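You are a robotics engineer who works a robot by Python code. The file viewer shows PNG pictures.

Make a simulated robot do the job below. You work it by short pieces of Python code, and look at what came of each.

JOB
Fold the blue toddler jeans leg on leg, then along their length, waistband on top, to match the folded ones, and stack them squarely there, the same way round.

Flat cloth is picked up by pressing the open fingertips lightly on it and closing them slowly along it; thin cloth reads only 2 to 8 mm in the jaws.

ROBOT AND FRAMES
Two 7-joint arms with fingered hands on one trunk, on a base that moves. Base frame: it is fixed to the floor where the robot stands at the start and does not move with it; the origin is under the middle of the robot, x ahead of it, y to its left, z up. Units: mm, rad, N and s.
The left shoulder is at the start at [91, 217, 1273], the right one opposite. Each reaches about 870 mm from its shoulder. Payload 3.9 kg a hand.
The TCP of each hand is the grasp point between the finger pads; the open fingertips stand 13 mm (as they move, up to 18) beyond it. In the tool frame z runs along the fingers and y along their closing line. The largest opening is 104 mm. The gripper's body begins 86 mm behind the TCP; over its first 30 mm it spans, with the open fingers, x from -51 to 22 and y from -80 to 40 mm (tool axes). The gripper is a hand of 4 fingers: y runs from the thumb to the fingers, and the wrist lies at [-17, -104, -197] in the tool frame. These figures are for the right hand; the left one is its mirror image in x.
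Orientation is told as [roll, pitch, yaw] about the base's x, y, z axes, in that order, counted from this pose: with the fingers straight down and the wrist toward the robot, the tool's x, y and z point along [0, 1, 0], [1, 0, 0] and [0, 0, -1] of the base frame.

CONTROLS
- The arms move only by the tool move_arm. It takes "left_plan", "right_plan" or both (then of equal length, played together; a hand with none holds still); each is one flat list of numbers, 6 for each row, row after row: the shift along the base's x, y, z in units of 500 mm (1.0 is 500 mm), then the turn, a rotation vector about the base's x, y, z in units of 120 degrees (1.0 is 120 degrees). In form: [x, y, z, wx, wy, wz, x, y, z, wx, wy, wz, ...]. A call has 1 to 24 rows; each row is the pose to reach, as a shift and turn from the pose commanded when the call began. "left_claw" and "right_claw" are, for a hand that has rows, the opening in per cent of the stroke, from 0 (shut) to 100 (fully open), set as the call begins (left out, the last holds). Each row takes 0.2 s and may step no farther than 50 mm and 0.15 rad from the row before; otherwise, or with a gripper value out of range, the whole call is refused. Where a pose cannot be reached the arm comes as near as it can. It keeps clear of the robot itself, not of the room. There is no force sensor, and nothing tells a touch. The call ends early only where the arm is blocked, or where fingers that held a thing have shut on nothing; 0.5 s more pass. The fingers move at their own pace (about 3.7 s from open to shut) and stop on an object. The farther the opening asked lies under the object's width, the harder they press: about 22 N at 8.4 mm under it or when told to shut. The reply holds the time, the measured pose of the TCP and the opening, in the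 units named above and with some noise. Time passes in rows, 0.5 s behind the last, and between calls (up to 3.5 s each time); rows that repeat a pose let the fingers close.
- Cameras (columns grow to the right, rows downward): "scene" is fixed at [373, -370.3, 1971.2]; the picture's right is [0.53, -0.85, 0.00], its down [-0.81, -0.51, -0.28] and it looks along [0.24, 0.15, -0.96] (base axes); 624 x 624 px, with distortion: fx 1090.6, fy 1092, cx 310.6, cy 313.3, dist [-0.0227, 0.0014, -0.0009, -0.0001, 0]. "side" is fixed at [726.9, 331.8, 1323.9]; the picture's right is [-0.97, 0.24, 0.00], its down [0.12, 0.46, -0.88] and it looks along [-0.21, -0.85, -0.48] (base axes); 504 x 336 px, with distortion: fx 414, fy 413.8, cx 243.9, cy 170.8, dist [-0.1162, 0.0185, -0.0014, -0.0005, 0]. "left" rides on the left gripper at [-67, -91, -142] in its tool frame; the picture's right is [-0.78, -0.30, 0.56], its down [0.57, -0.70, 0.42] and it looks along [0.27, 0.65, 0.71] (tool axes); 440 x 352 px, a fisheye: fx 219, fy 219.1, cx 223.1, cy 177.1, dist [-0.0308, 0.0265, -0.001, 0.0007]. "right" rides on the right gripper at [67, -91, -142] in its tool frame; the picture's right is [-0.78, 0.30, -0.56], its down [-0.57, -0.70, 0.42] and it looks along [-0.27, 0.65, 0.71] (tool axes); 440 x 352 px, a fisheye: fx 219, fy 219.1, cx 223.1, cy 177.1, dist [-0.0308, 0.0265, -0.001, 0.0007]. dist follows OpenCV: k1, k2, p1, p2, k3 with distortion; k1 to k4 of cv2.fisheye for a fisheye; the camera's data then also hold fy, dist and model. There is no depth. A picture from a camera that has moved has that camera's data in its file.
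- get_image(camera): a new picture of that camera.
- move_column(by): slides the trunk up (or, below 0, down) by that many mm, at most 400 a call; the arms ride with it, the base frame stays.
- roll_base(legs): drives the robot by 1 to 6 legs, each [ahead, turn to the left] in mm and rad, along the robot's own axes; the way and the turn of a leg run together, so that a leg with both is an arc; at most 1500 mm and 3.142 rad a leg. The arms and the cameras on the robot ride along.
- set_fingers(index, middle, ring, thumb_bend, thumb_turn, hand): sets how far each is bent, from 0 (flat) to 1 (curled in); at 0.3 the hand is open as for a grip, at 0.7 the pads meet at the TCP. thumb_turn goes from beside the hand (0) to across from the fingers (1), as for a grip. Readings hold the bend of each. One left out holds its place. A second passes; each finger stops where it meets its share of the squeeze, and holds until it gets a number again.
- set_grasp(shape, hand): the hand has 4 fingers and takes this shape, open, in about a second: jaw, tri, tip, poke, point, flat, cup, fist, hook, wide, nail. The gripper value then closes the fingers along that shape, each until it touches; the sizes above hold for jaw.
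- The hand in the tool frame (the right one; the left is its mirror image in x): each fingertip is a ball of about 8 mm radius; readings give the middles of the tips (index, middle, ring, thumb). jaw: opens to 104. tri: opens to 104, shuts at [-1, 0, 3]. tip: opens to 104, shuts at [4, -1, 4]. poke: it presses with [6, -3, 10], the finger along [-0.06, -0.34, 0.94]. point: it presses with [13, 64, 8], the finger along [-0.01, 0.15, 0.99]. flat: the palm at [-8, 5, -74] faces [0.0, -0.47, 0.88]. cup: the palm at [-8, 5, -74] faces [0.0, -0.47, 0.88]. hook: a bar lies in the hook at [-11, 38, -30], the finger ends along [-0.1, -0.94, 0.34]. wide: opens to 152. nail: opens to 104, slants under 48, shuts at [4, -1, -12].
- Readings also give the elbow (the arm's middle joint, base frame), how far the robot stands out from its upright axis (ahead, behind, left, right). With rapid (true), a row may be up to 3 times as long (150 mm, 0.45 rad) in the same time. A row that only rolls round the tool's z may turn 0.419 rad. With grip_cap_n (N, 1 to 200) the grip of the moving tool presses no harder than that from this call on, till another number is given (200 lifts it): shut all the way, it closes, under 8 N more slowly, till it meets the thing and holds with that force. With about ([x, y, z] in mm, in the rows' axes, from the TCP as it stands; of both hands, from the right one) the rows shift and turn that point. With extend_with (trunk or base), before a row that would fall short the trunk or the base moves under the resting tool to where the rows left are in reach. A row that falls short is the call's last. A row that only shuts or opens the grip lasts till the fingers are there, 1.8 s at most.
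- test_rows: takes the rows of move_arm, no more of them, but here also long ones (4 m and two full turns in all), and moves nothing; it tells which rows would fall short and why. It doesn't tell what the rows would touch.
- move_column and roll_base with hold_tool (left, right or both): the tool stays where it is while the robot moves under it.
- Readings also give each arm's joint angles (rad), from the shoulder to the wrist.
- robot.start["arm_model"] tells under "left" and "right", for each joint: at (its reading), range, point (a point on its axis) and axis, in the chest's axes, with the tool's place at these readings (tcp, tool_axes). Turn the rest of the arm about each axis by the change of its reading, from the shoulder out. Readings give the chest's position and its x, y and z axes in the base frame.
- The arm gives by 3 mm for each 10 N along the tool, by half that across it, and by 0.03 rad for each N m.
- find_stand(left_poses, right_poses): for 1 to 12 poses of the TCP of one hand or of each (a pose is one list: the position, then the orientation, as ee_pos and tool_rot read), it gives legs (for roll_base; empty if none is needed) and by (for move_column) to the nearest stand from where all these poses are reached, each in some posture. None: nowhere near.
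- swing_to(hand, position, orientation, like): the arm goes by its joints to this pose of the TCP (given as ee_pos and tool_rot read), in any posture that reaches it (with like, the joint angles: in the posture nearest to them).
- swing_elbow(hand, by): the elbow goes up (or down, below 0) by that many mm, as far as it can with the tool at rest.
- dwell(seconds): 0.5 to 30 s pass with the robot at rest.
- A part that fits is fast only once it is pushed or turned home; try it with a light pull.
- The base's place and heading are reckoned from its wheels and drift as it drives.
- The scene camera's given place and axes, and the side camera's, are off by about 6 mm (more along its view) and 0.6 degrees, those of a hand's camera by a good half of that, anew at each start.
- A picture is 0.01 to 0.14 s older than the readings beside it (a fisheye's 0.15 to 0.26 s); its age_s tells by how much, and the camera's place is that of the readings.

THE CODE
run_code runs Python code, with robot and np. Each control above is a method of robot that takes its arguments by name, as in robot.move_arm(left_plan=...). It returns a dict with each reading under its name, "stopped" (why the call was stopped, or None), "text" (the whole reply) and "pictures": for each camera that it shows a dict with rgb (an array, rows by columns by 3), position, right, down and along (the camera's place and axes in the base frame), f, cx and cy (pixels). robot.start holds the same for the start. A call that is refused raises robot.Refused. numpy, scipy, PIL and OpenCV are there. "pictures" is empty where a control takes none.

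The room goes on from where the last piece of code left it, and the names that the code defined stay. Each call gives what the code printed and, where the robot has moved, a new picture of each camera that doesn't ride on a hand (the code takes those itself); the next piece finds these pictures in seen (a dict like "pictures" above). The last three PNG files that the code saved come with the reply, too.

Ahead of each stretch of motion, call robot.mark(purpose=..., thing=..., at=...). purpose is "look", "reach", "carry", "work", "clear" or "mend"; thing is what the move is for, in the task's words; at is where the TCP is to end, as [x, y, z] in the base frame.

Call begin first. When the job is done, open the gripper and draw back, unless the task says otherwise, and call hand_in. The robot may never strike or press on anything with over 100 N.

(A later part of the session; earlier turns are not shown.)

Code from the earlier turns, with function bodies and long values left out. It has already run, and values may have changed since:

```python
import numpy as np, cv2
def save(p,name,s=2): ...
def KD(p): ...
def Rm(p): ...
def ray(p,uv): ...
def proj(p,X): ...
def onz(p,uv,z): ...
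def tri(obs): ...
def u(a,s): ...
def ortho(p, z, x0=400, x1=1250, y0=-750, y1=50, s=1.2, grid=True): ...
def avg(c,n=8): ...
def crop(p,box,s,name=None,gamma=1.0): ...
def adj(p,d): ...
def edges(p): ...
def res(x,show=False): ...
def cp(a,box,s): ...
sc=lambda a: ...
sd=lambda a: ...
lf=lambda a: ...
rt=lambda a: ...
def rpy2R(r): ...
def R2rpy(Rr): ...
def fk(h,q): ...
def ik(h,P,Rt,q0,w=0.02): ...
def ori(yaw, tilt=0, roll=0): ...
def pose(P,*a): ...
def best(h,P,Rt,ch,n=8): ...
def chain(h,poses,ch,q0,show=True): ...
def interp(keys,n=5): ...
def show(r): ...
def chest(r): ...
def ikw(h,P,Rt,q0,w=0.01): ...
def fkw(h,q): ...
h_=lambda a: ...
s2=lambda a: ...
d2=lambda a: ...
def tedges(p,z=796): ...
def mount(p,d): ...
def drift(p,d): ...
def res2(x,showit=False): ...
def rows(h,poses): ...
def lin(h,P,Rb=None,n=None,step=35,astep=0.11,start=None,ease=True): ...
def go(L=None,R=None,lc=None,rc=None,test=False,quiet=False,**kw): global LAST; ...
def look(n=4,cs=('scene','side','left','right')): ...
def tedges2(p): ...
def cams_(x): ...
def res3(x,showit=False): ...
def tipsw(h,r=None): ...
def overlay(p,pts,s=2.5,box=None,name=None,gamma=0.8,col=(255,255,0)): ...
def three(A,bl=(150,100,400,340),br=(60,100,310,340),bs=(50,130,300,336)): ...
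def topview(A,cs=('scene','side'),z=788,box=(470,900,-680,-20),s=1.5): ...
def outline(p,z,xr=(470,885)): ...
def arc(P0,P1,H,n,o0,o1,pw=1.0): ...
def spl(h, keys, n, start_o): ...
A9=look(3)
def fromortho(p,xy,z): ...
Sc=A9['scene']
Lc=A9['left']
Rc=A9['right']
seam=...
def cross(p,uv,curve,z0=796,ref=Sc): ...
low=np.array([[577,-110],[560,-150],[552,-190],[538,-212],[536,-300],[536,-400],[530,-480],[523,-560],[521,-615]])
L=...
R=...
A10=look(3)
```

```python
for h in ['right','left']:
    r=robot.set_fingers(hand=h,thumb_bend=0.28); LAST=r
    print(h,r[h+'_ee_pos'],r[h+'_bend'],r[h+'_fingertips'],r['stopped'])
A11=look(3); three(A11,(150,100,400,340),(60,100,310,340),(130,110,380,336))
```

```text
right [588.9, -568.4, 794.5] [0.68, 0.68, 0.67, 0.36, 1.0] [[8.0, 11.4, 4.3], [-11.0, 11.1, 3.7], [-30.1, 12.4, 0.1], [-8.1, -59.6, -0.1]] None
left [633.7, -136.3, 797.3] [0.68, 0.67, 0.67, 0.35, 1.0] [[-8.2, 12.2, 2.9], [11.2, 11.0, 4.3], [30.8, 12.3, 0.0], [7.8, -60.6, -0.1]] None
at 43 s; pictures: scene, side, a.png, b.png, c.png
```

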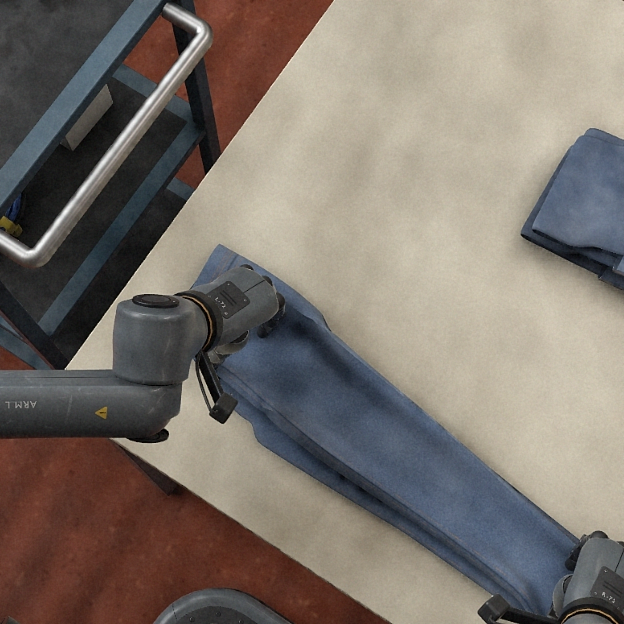

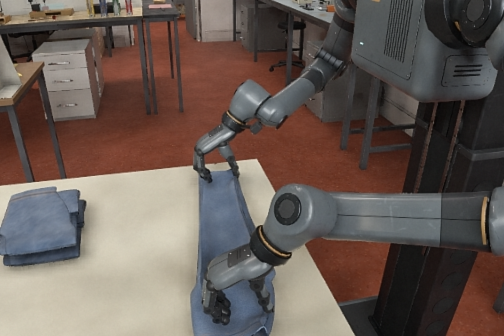

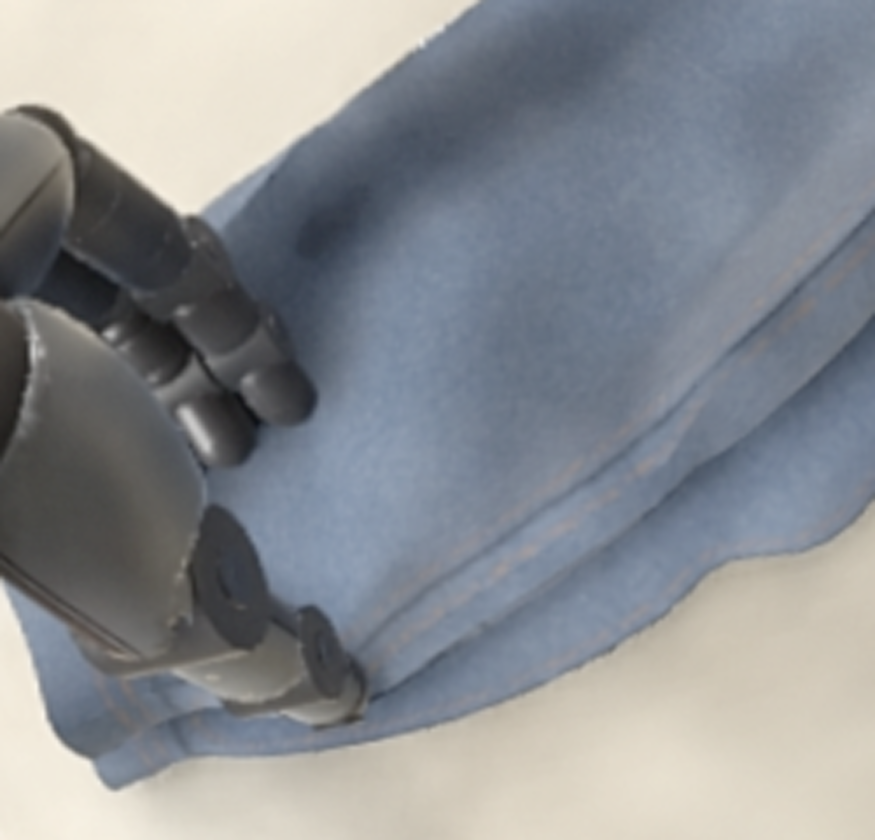

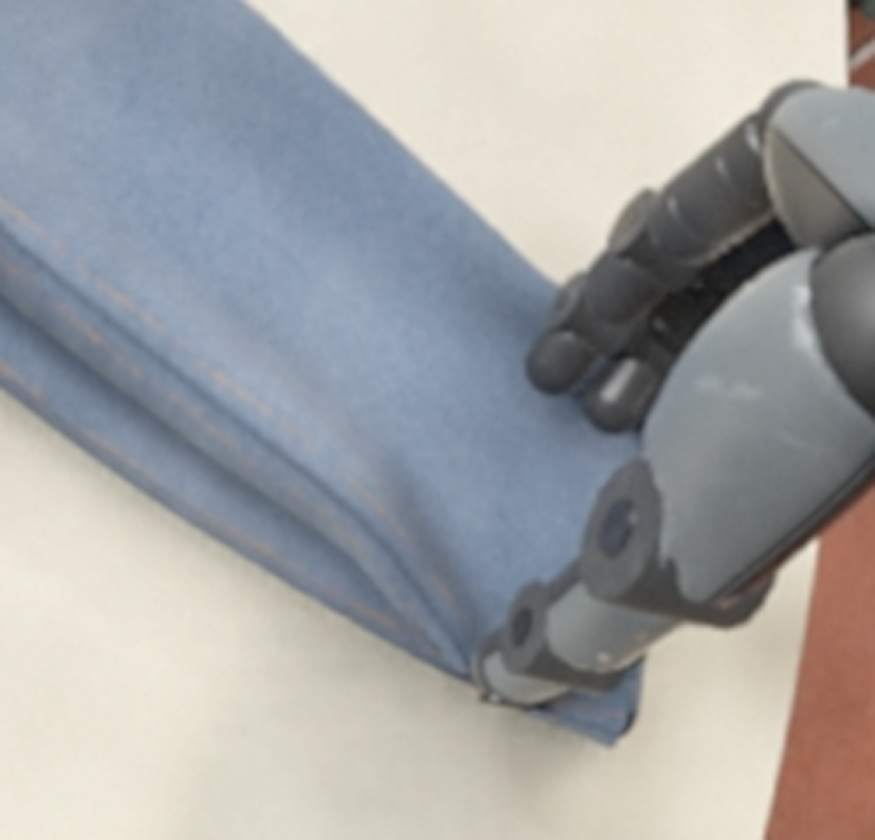

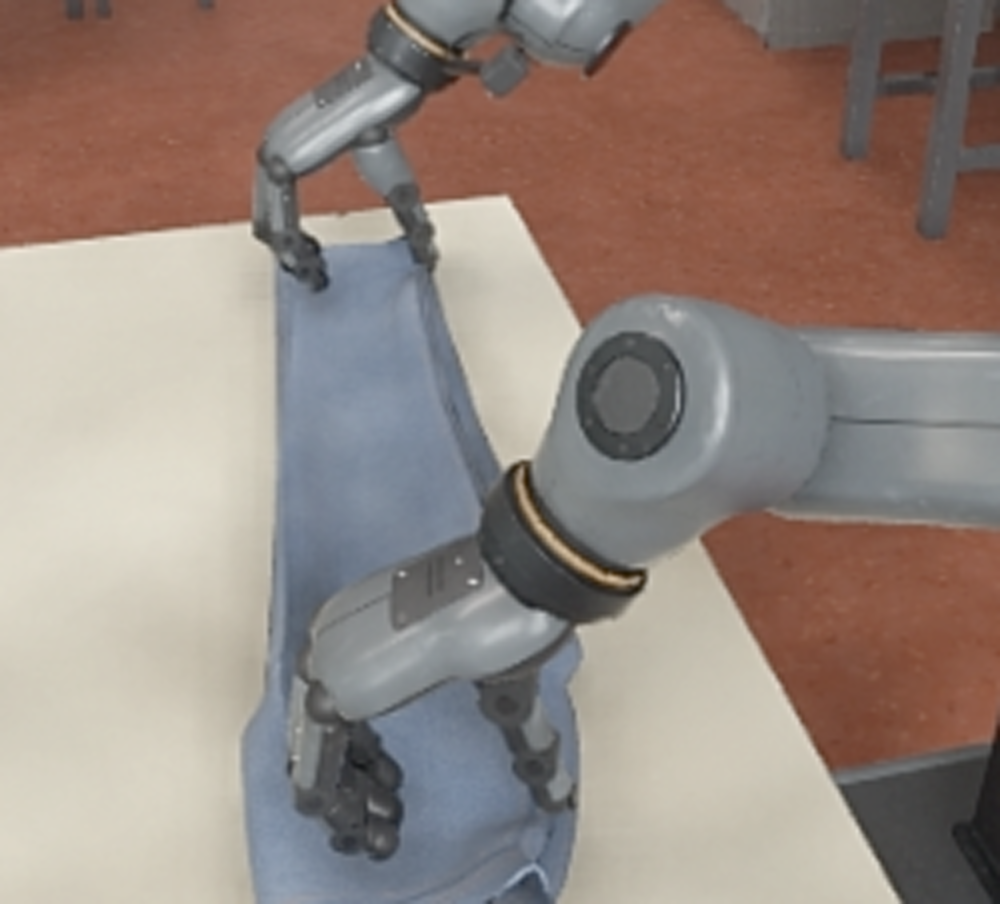

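```python
robot.mark(purpose='clear',thing='blue toddler jeans, folded leg on leg',at=[633,-70,870])
L=spl('left',[([633,-133,822],(-14,-2)),([633,-110,858],(-22,-1)),([635,-60,880],(-35,0))],7,(-13,-2))
R=spl('right',[([589,-570,820],(-3,-2)),([585,-590,856],(8,-1)),([578,-625,880],(25,0))],7,(-4,-2))
go(L,R)
A12=look(3); topview(A12,z=794,box=(480,780,-680,-20),s=1.8)
save(A12['left'],'c.png',2.5)
```

```text
left [635.4, -60.4, 879.9] err [ 0.4 -0.4 -0.1] rot [-0.004, -0.001, -0.613] w 59.4 
   q [0.286, 1.642, -0.944, 2.183, 0.93, -0.358, 0.403] 
   bend [0.67, 0.67, 0.67, 0.36, 1.0] tips [[-7.5, 12.3, 3.7], [11.1, 12.3, 4.3], [30.8, 12.3, 0.0], [7.8, -60.6, -0.1]]
right [577.8, -625.3, 880.2] err [-0.2 -0.3  0.2] rot [0.0, -0.002, 0.436] w 57.8 
   q [-0.293, 1.306, -0.382, 2.34, 0.604, -0.705, 0.501] 
   bend [0.68, 0.68, 0.67, 0.36, 1.0] tips [[8.0, 11.4, 4.3], [-11.0, 11.1, 3.7], [-30.1, 12.4, 0.1], [-8.1, -59.6, -0.1]]
at 45 s; pictures: scene, side, a.png, b.png, c.png
```

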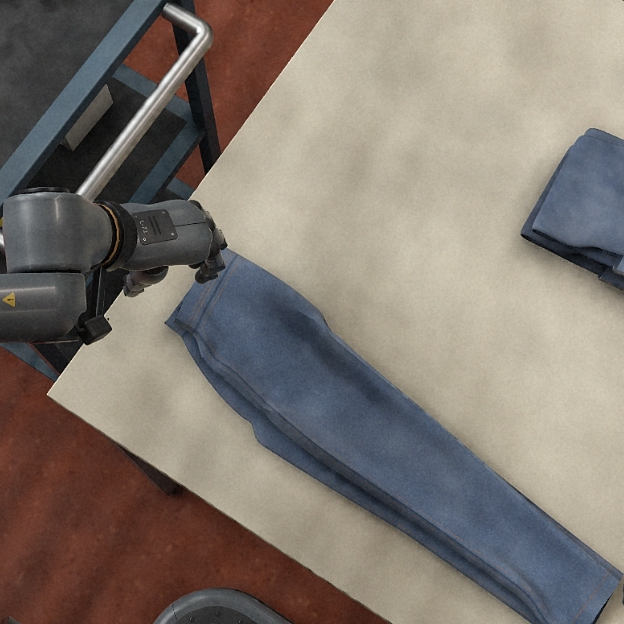

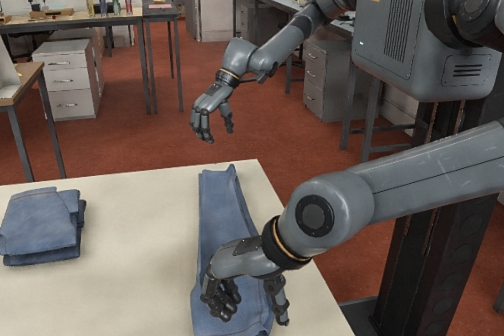

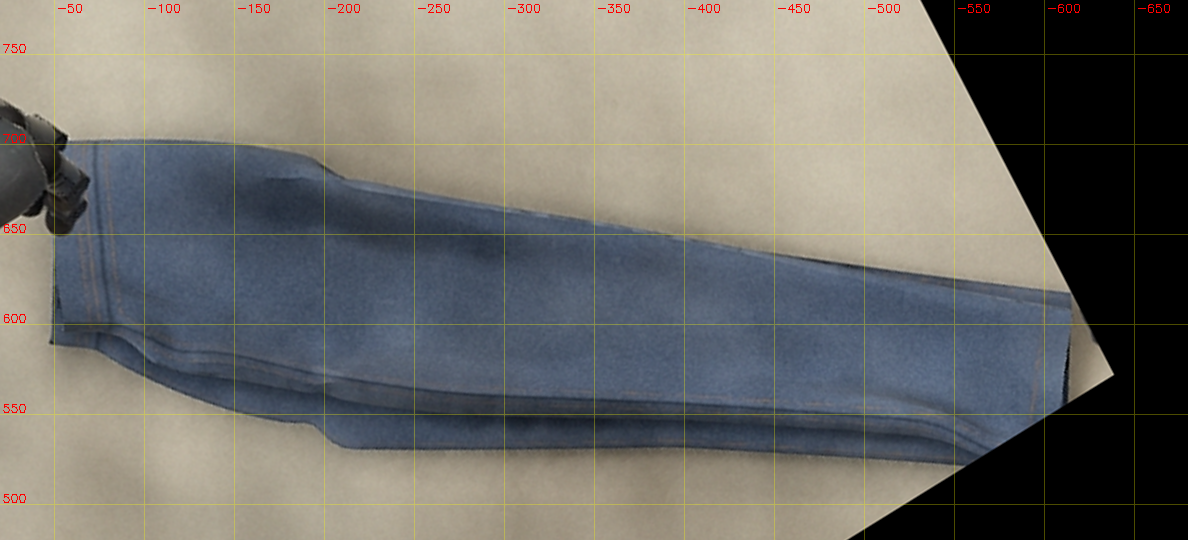

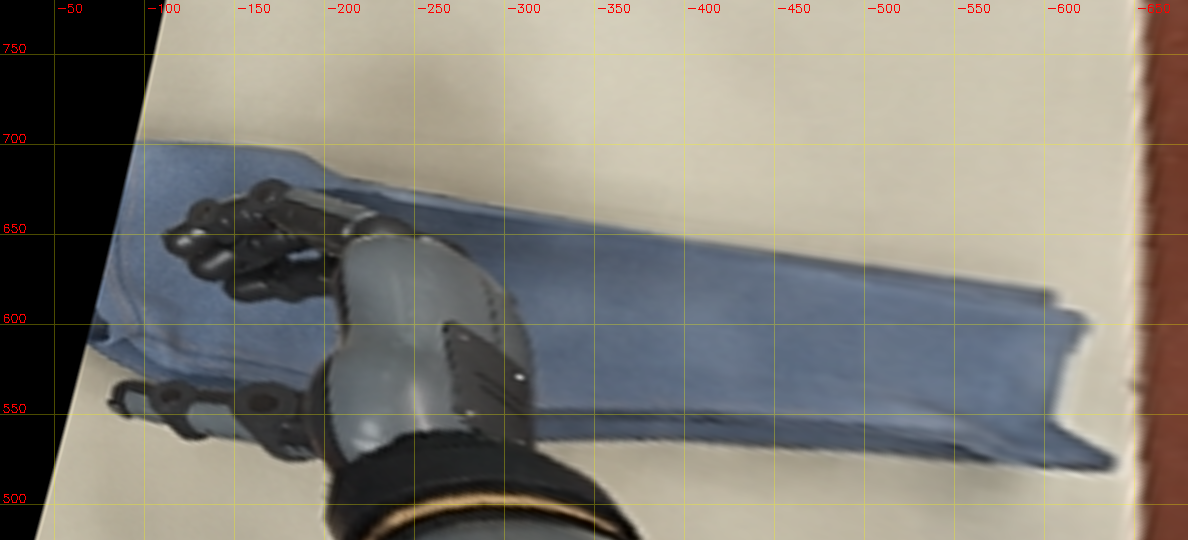

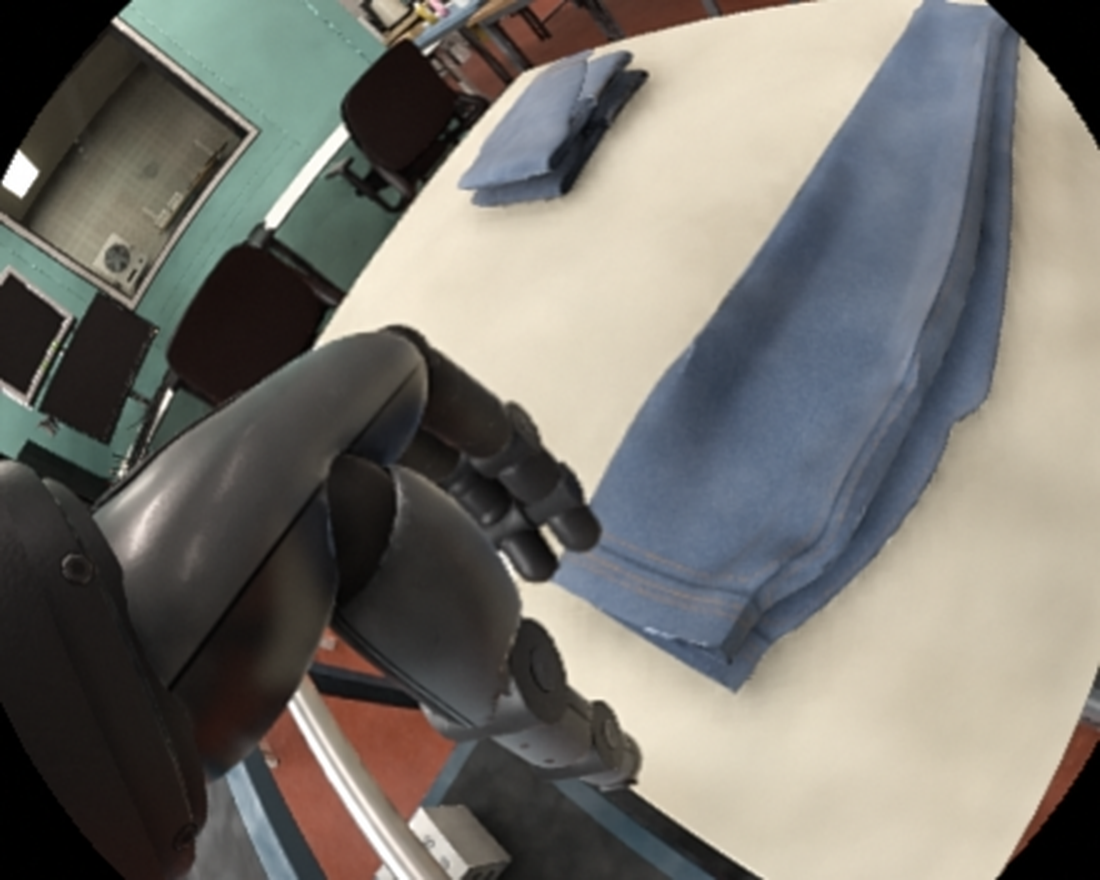

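```python
robot.mark(purpose='mend',thing='curled outer seam at the hip and thigh: smooth it flat',at=[594,-222,797])
L=spl('left',[([620,-130,868],(-25,-2)),([600,-200,842],(-13,-4)),([594,-222,816],(-8,-4)),([594,-222,795.5],(-8,-4))],13,(-35,0))
R=spl('right',[([582,-540,868],(18,-2)),([589,-445,842],(10,-4)),([591,-415,816],(6,-4)),([591,-415,793],(6,-4))],13,(25,0))
go(L,R,test=True)
go(L,R,lc=8,rc=8)
for h in ['right','left']:
    r=robot.set_fingers(hand=h,thumb_bend=0.26); LAST=r
    print(h,r[h+'_ee_pos'],r[h+'_bend'],r[h+'_fingertips'],r['stopped'])
A13=look(3); three(A13,(150,100,400,340),(60,100,310,340),(130,110,380,336))
```

```text
every row is in reach
left fingertips at the last pose, as now bent (base frame): [[605.0, -232.0, 791.0], [607.0, -213.0, 791.0], [610.0, -193.0, 795.0], [536.0, -206.0, 800.0]]
right fingertips at the last pose, as now bent (base frame): [[601.0, -406.0, 788.0], [603.0, -425.0, 788.0], [606.0, -444.0, 791.0], [532.0, -429.0, 797.0]]
left [594.9, -222.5, 798.2] err [ 0.9 -0.5  2.7] rot [-0.002, 0.065, -0.138] w 8.2 
   q [0.154, 0.92, -1.023, 2.114, 0.037, -1.086, 1.18] 
   bend [0.68, 0.68, 0.67, 0.67, 1.0] tips [[-8.0, 11.2, 4.4], [10.2, 12.0, 4.0], [30.8, 12.3, 0.0], [-0.5, -13.3, 3.6]]
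right [591.1, -415.1, 794.3] err [ 0.1 -0.1  1.3] rot [-0.003, 0.063, 0.106] w 7.1 
   q [0.096, 0.522, -0.976, 1.976, -0.122, -1.244, 1.005] 
   bend [0.67, 0.67, 0.66, 0.67, 1.0] tips [[8.3, 11.9, 3.6], [-11.0, 11.1, 3.7], [-30.5, 11.8, 0.9], [-0.8, -11.8, 3.2]]
right [591.2, -415.0, 794.2] [0.67, 0.67, 0.66, 0.34, 1.0] [[7.9, 11.5, 4.0], [-11.0, 11.1, 3.7], [-30.5, 11.8, 0.9], [-8.0, -61.3, 0.3]] None
left [594.9, -222.6, 798.1] [0.68, 0.67, 0.67, 0.29, 1.0] [[-8.2, 10.2, 3.7], [10.9, 11.6, 4.0], [30.8, 12.3, 0.0], [7.6, -61.1, 0.4]] None
at 50 s; pictures: scene, side, a.png, b.png, c.png
```

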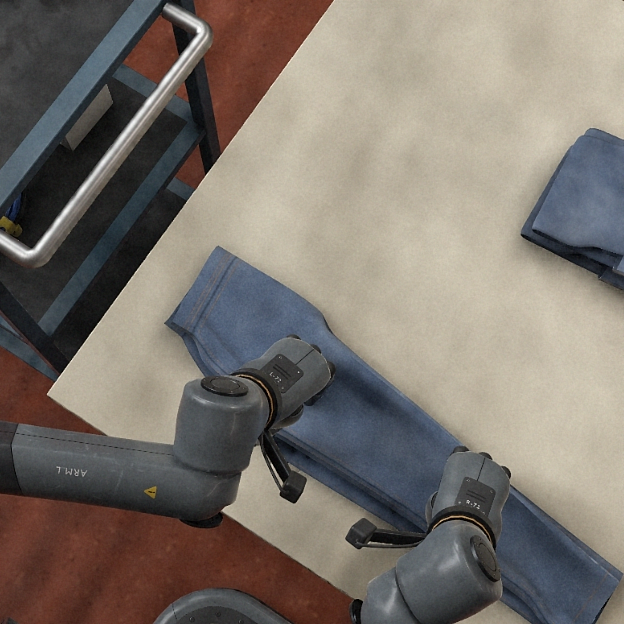

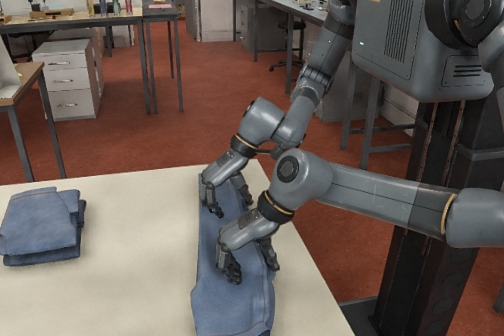

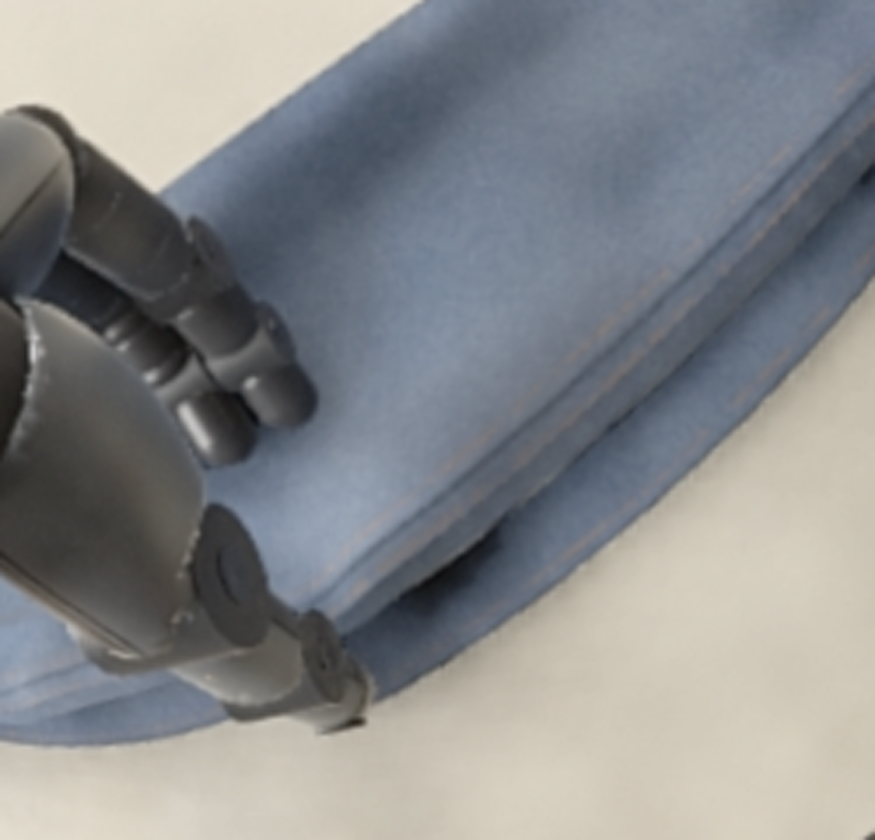

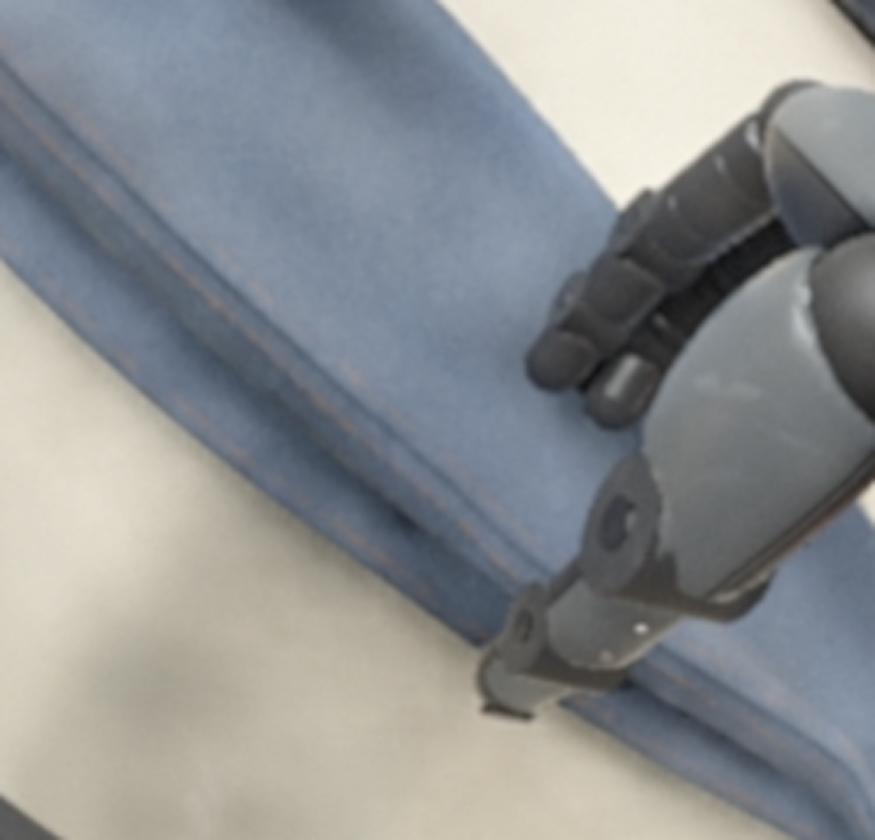

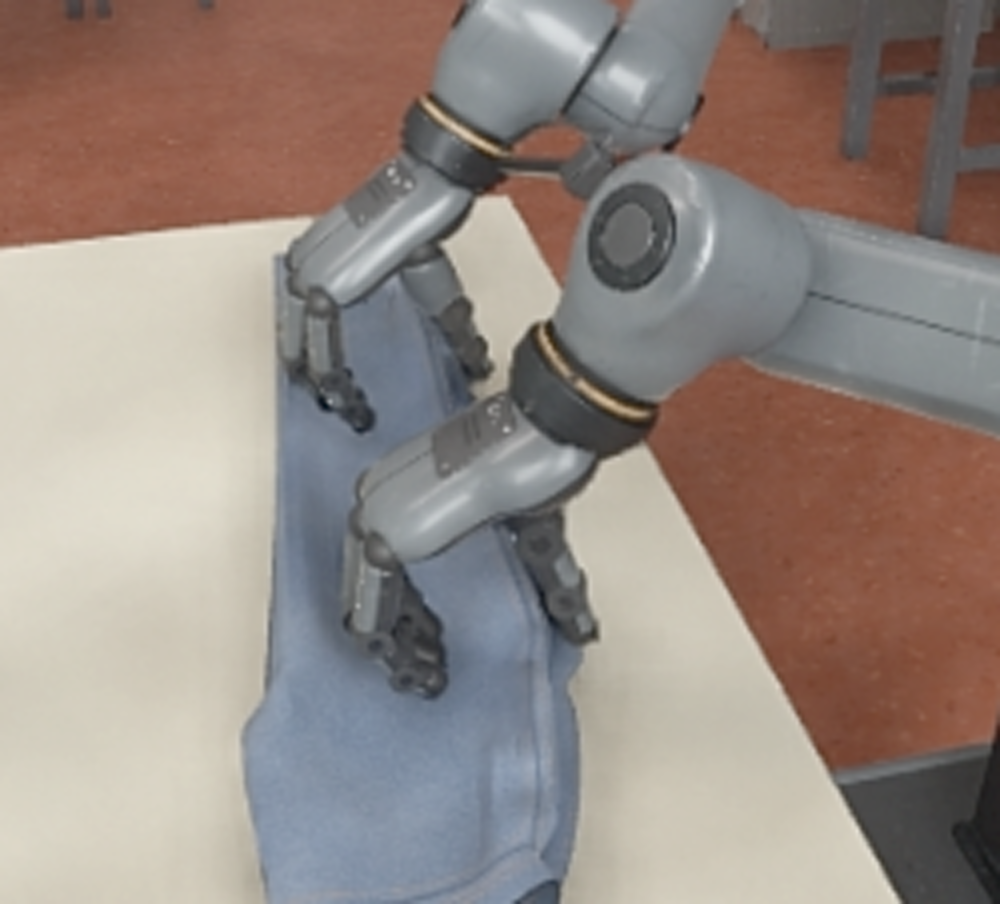

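```python
robot.mark(purpose='reach',thing='both cuffs of the blue toddler jeans',at=[567,-598,795])
L=spl('left',[([596,-220,830],(-12,-3)),([612,-180,862],(-35,-1)),([635,-110,872],(-68,0)),([648,-66,865],(-90,0))],20,(-8,-4))
R=spl('right',[([590,-418,830],(11,-3)),([584,-470,858],(36,-1)),([572,-560,852],(70,0)),([567,-598,826],(93,0))],20,(6,-4))
go(L,R,test=True)
go(L,R,lc=40,rc=40)
A14=look(3); topview(A14,z=792,box=(480,780,-680,-20),s=1.8)
save(A14['right'],'c.png',2.5)
```

```text
every row is in reach
left fingertips at the last pose, as now bent (base frame): [[640.0, -77.0, 861.0], [659.0, -78.0, 861.0], [679.0, -78.0, 865.0], [656.0, -5.0, 865.0]]
right fingertips at the last pose, as now bent (base frame): [[558.0, -587.0, 822.0], [577.0, -585.0, 823.0], [597.0, -584.0, 825.0], [578.0, -659.0, 827.0]]
left [648.2, -65.8, 865.2] err [0.2 0.2 0.2] rot [0.0, -0.002, -1.573] w 40.9 
   q [0.688, 1.401, -1.047, 1.766, 2.1, -0.948, -1.358] 
   bend [0.54, 0.54, 0.54, 0.54, 1.0] tips [[-9.1, 27.5, 3.6], [11.3, 28.0, 3.8], [32.6, 29.3, 0.3], [-0.1, -29.3, 3.6]]
right [566.8, -598.2, 826.3] err [-0.2 -0.2  0.3] rot [0.0, -0.005, 1.618] w 41.2 
   q [0.372, 1.33, -0.852, 2.007, 1.799, -0.897, -1.213] 
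   bend [0.54, 0.54, 0.54, 0.54, 1.0] tips [[8.7, 28.0, 4.3], [-11.4, 29.2, 4.2], [-31.8, 28.6, 1.1], [-0.4, -29.2, 3.4]]
at 54 s; pictures: scene, side, a.png, b.png, c.png
```

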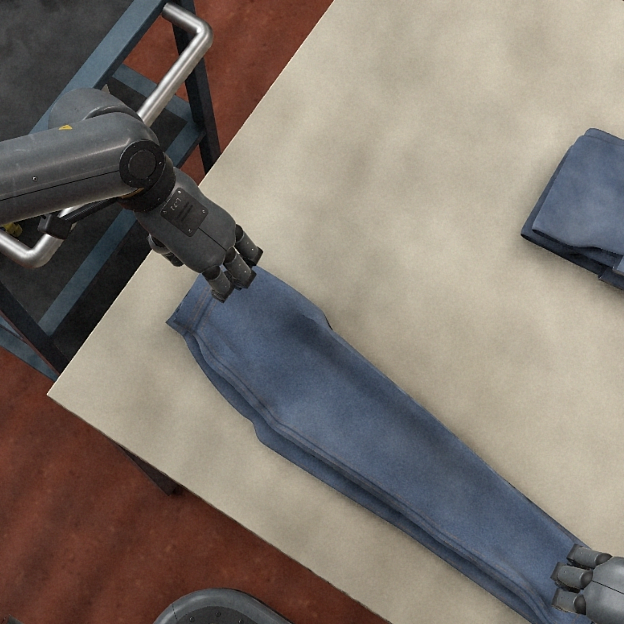

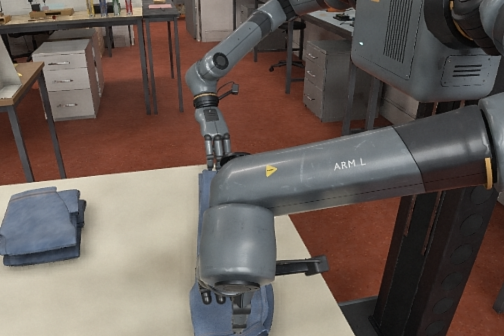

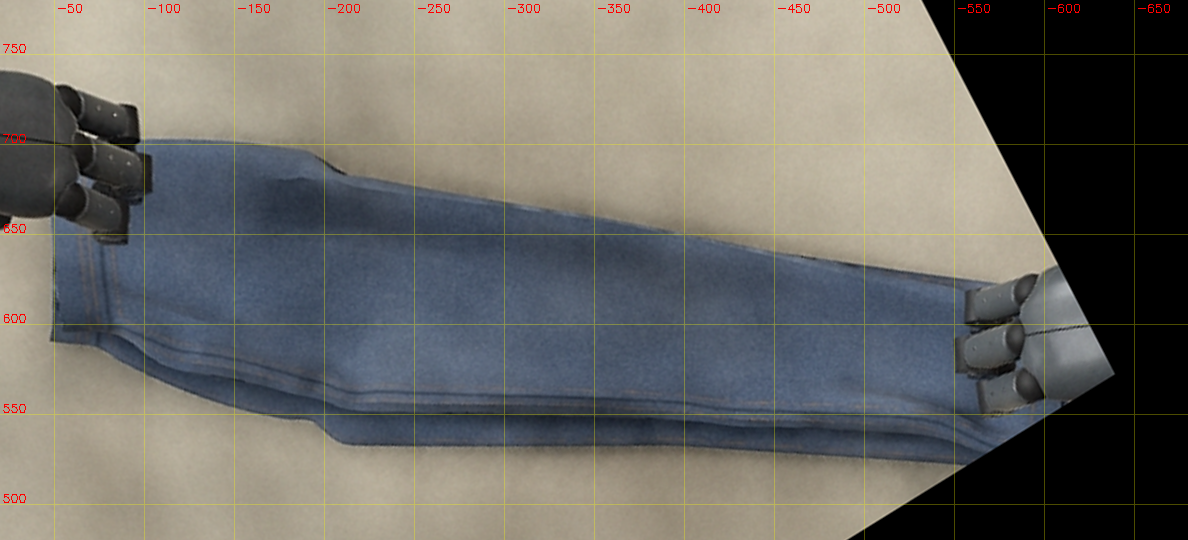

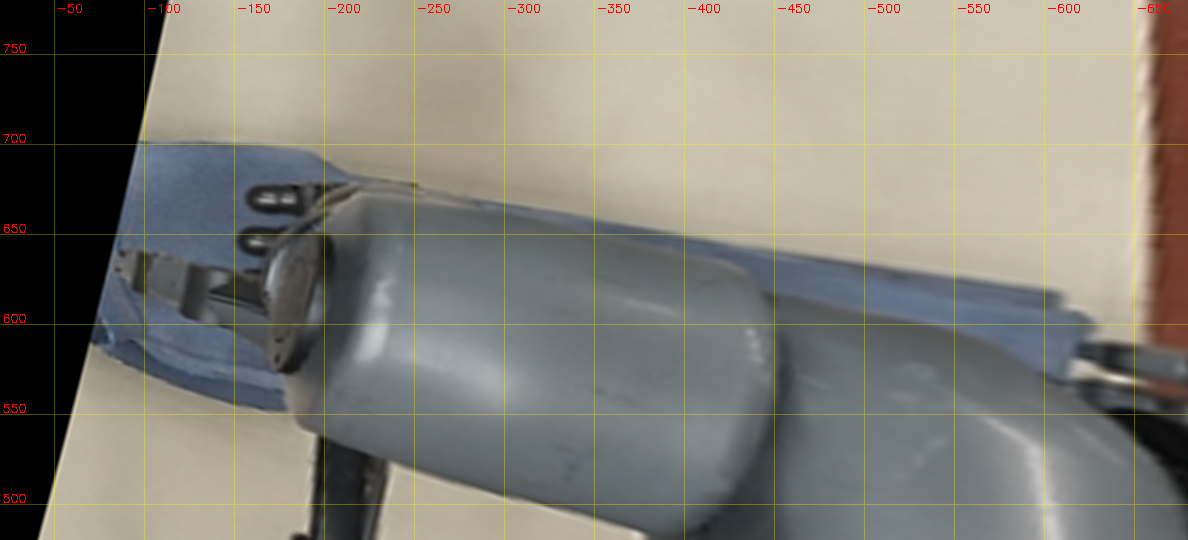

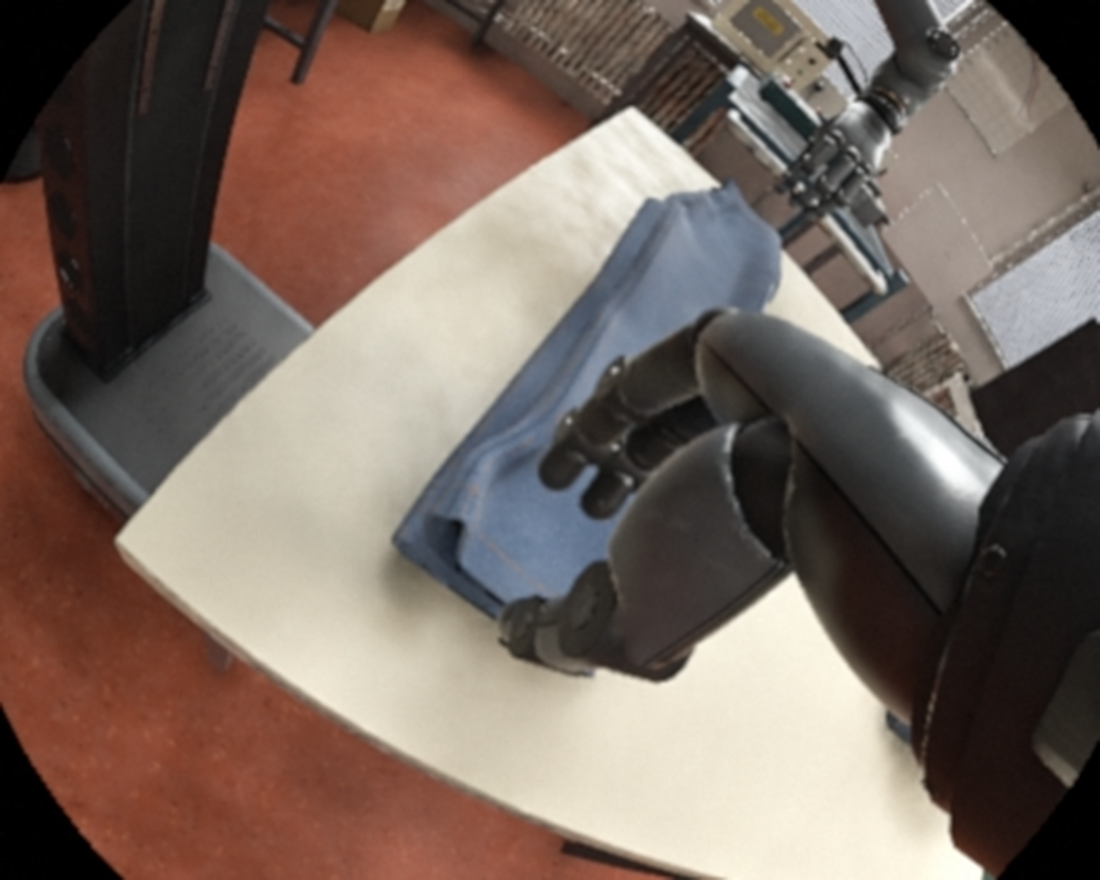

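```python
for a in [(393,540),(450,585),(495,615),(590,675)]: print(onz(A14['right'],h_(a),785))
go(None,lin('right',[567,-600,791],ori(93,4),n=5),rc=44)
A15=look(3,('right',)); overlay(A15['right'],[],4,(100,120,320,340),'a.png',0.6);
```

```text
[[ 522.8 -615.5  785. ]]
[[ 549.7 -617.3  785. ]]
[[ 570.8 -617.4  785. ]]
[[ 619.7 -618.4  785. ]]
right [566.8, -599.9, 793.2] err [-0.2  0.1  2.2] rot [-0.004, -0.072, 1.625] w 45.1 
   q [0.333, 1.244, -0.845, 1.876, 1.869, -0.904, -1.372] 
   bend [0.53, 0.52, 0.52, 0.53, 1.0] tips [[10.0, 29.9, 3.5], [-11.4, 30.9, 4.5], [-32.2, 31.1, 1.1], [-0.4, -32.5, 2.9]]
at 56 s; pictures: scene, side, a.png
```

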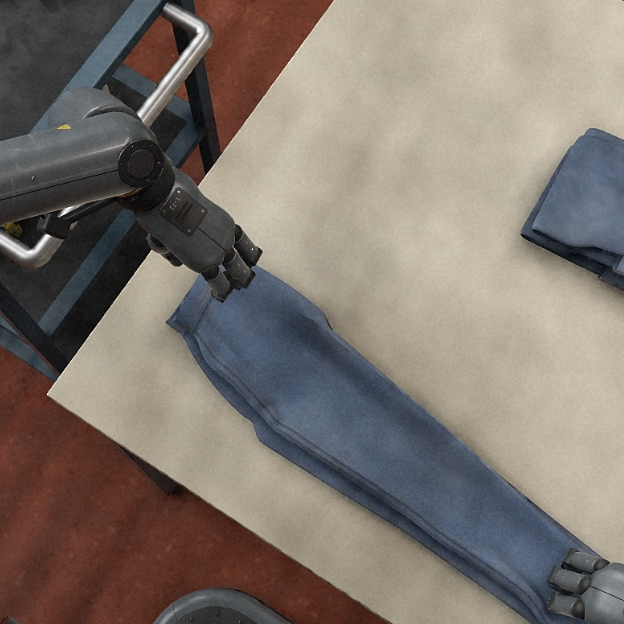

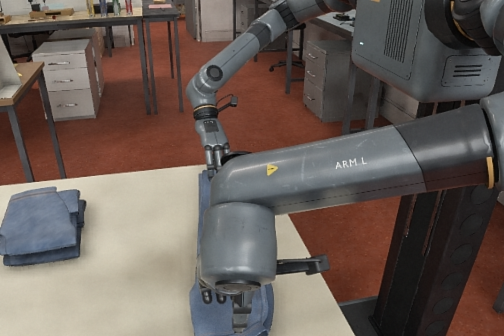

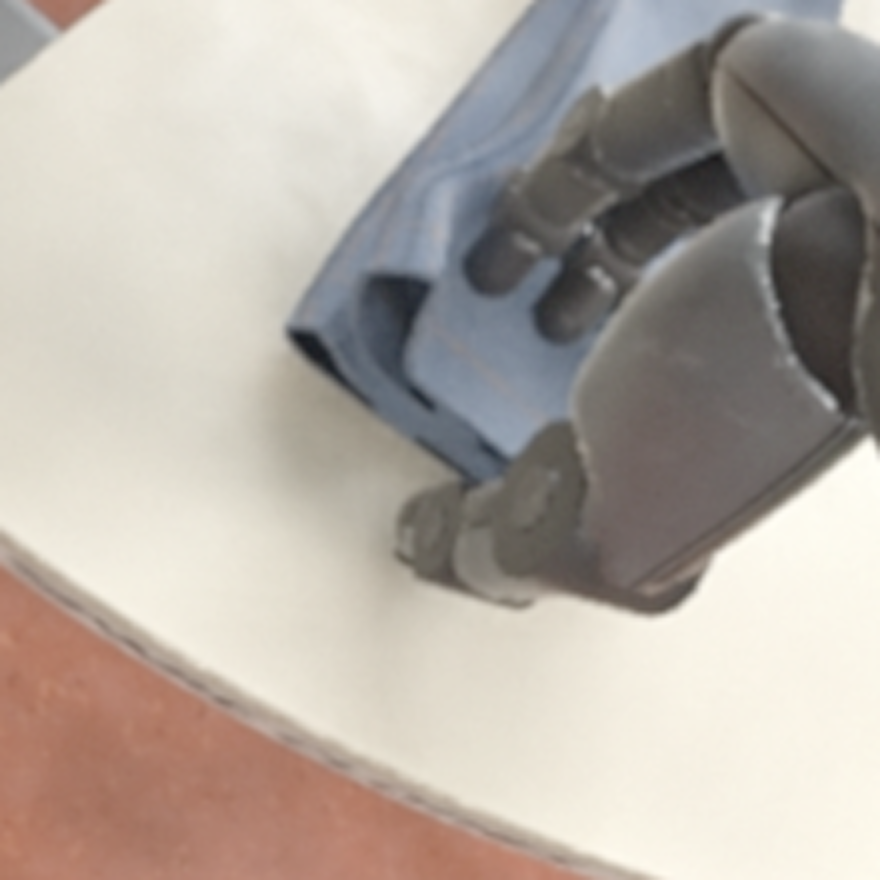

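```python
robot.mark(purpose='work',thing='cuffs of the blue toddler jeans: pinch and fold them up the legs',at=[579,-395,820])
go(None,lin('right',[567,-593,791],ori(93,4),n=8,ease=False)+[(np.array([567,-593,791.]),ori(93,4))],rc=0)
A15=look(3); overlay(A15['right'],[],4,(100,120,320,340),'c.png',0.6); topview(A15,cs=('scene',),z=792,box=(480,780,-680,-20),s=1.8)
crop(A15['left'],(250,40,440,200),5,'b.png',0.7);
```

```text
right [567.8, -593.6, 794.4] err [ 0.8 -0.6  3.4] rot [-0.005, -0.072, 1.625] w 2.5 
   q [0.339, 1.237, -0.85, 1.888, 1.854, -0.899, -1.349] 
   bend [0.68, 0.67, 0.71, 0.71, 1.0] tips [[7.1, 9.8, 4.2], [-10.9, 12.5, 3.1], [-29.2, 5.2, 0.0], [-0.6, -6.3, 1.4]]
at 60 s; pictures: scene, side, c.png, a.png, b.png
```

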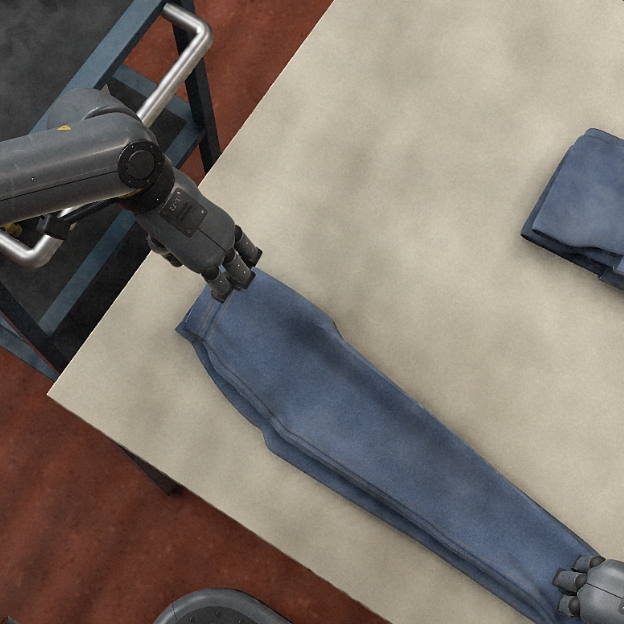

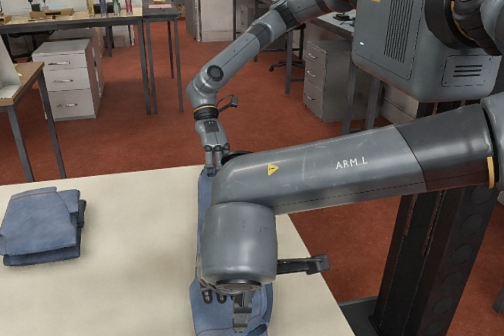

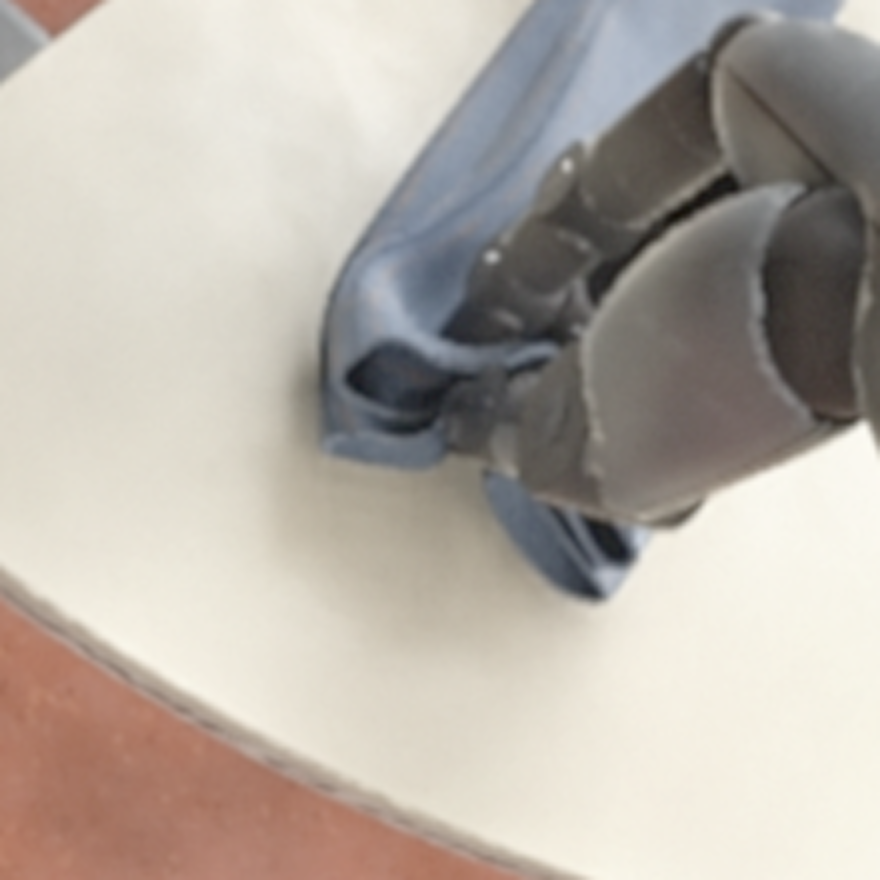

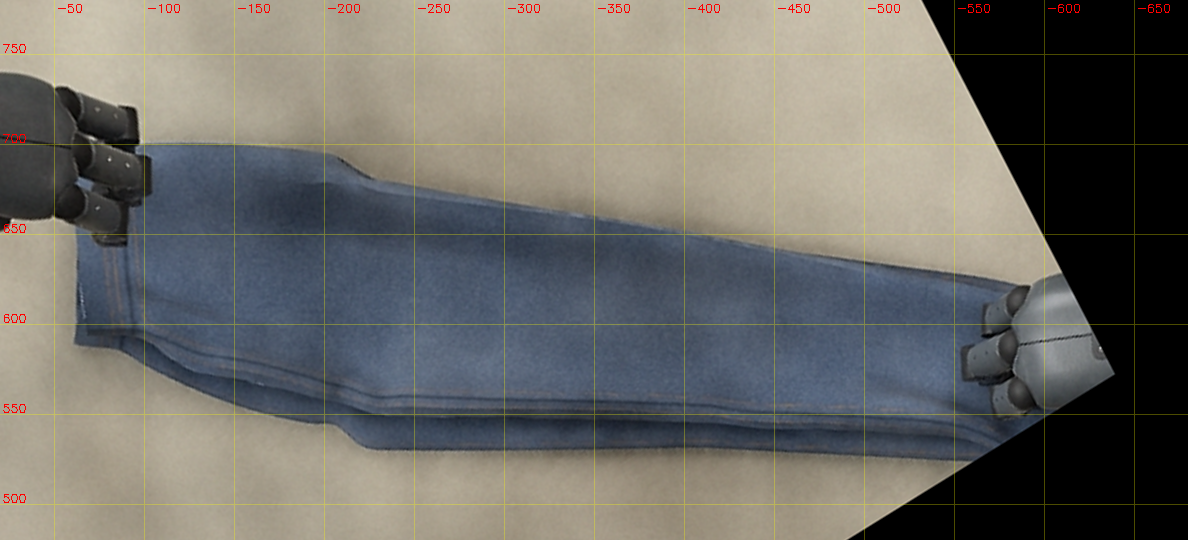

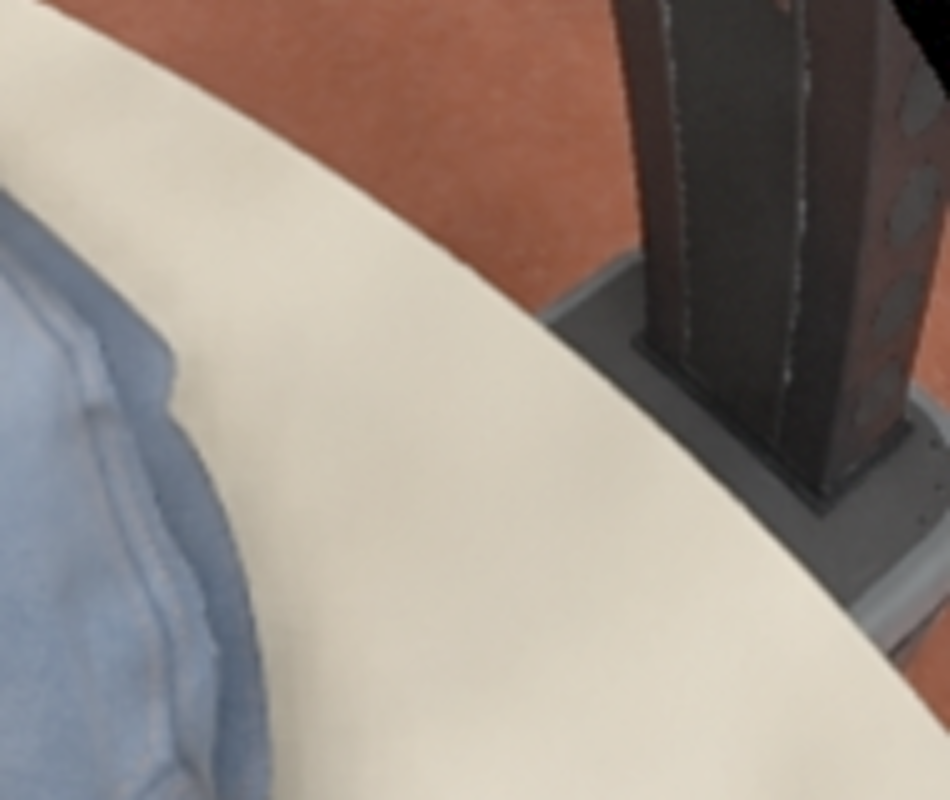

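```python
AR=arc([567,-593,791],[579,-392,824],82,24,(93,4),(87,-50))
go(None,AR,test=True)
go(None,AR[:14])
A16=look(3); overlay(A16['right'],[],3,(40,40,340,352),'c.png',0.6); topview(A16,cs=('scene',),z=792,box=(480,780,-680,-20),s=1.8)
crop(A16['left'],(170,0,400,200),5,'b.png',0.7);
```

```text
every row is in reach
right fingertips at the last pose, as now bent (base frame): [[571.0, -388.0, 814.0], [590.0, -387.0, 813.0], [609.0, -390.0, 820.0], [580.0, -397.0, 827.0]]
right [575.2, -461.1, 891.0] err [0.4 0.5 0.4] rot [-0.002, 0.494, 1.558] w 2.3 
   q [0.785, 0.922, -1.15, 2.18, 1.101, -1.391, -0.234] 
   bend [0.69, 0.68, 0.71, 0.71, 1.0] tips [[7.1, 9.8, 4.2], [-10.5, 10.9, 3.3], [-29.2, 5.2, 0.0], [-1.0, -5.3, 1.3]]
at 64 s; pictures: scene, side, c.png, a.png, b.png
```

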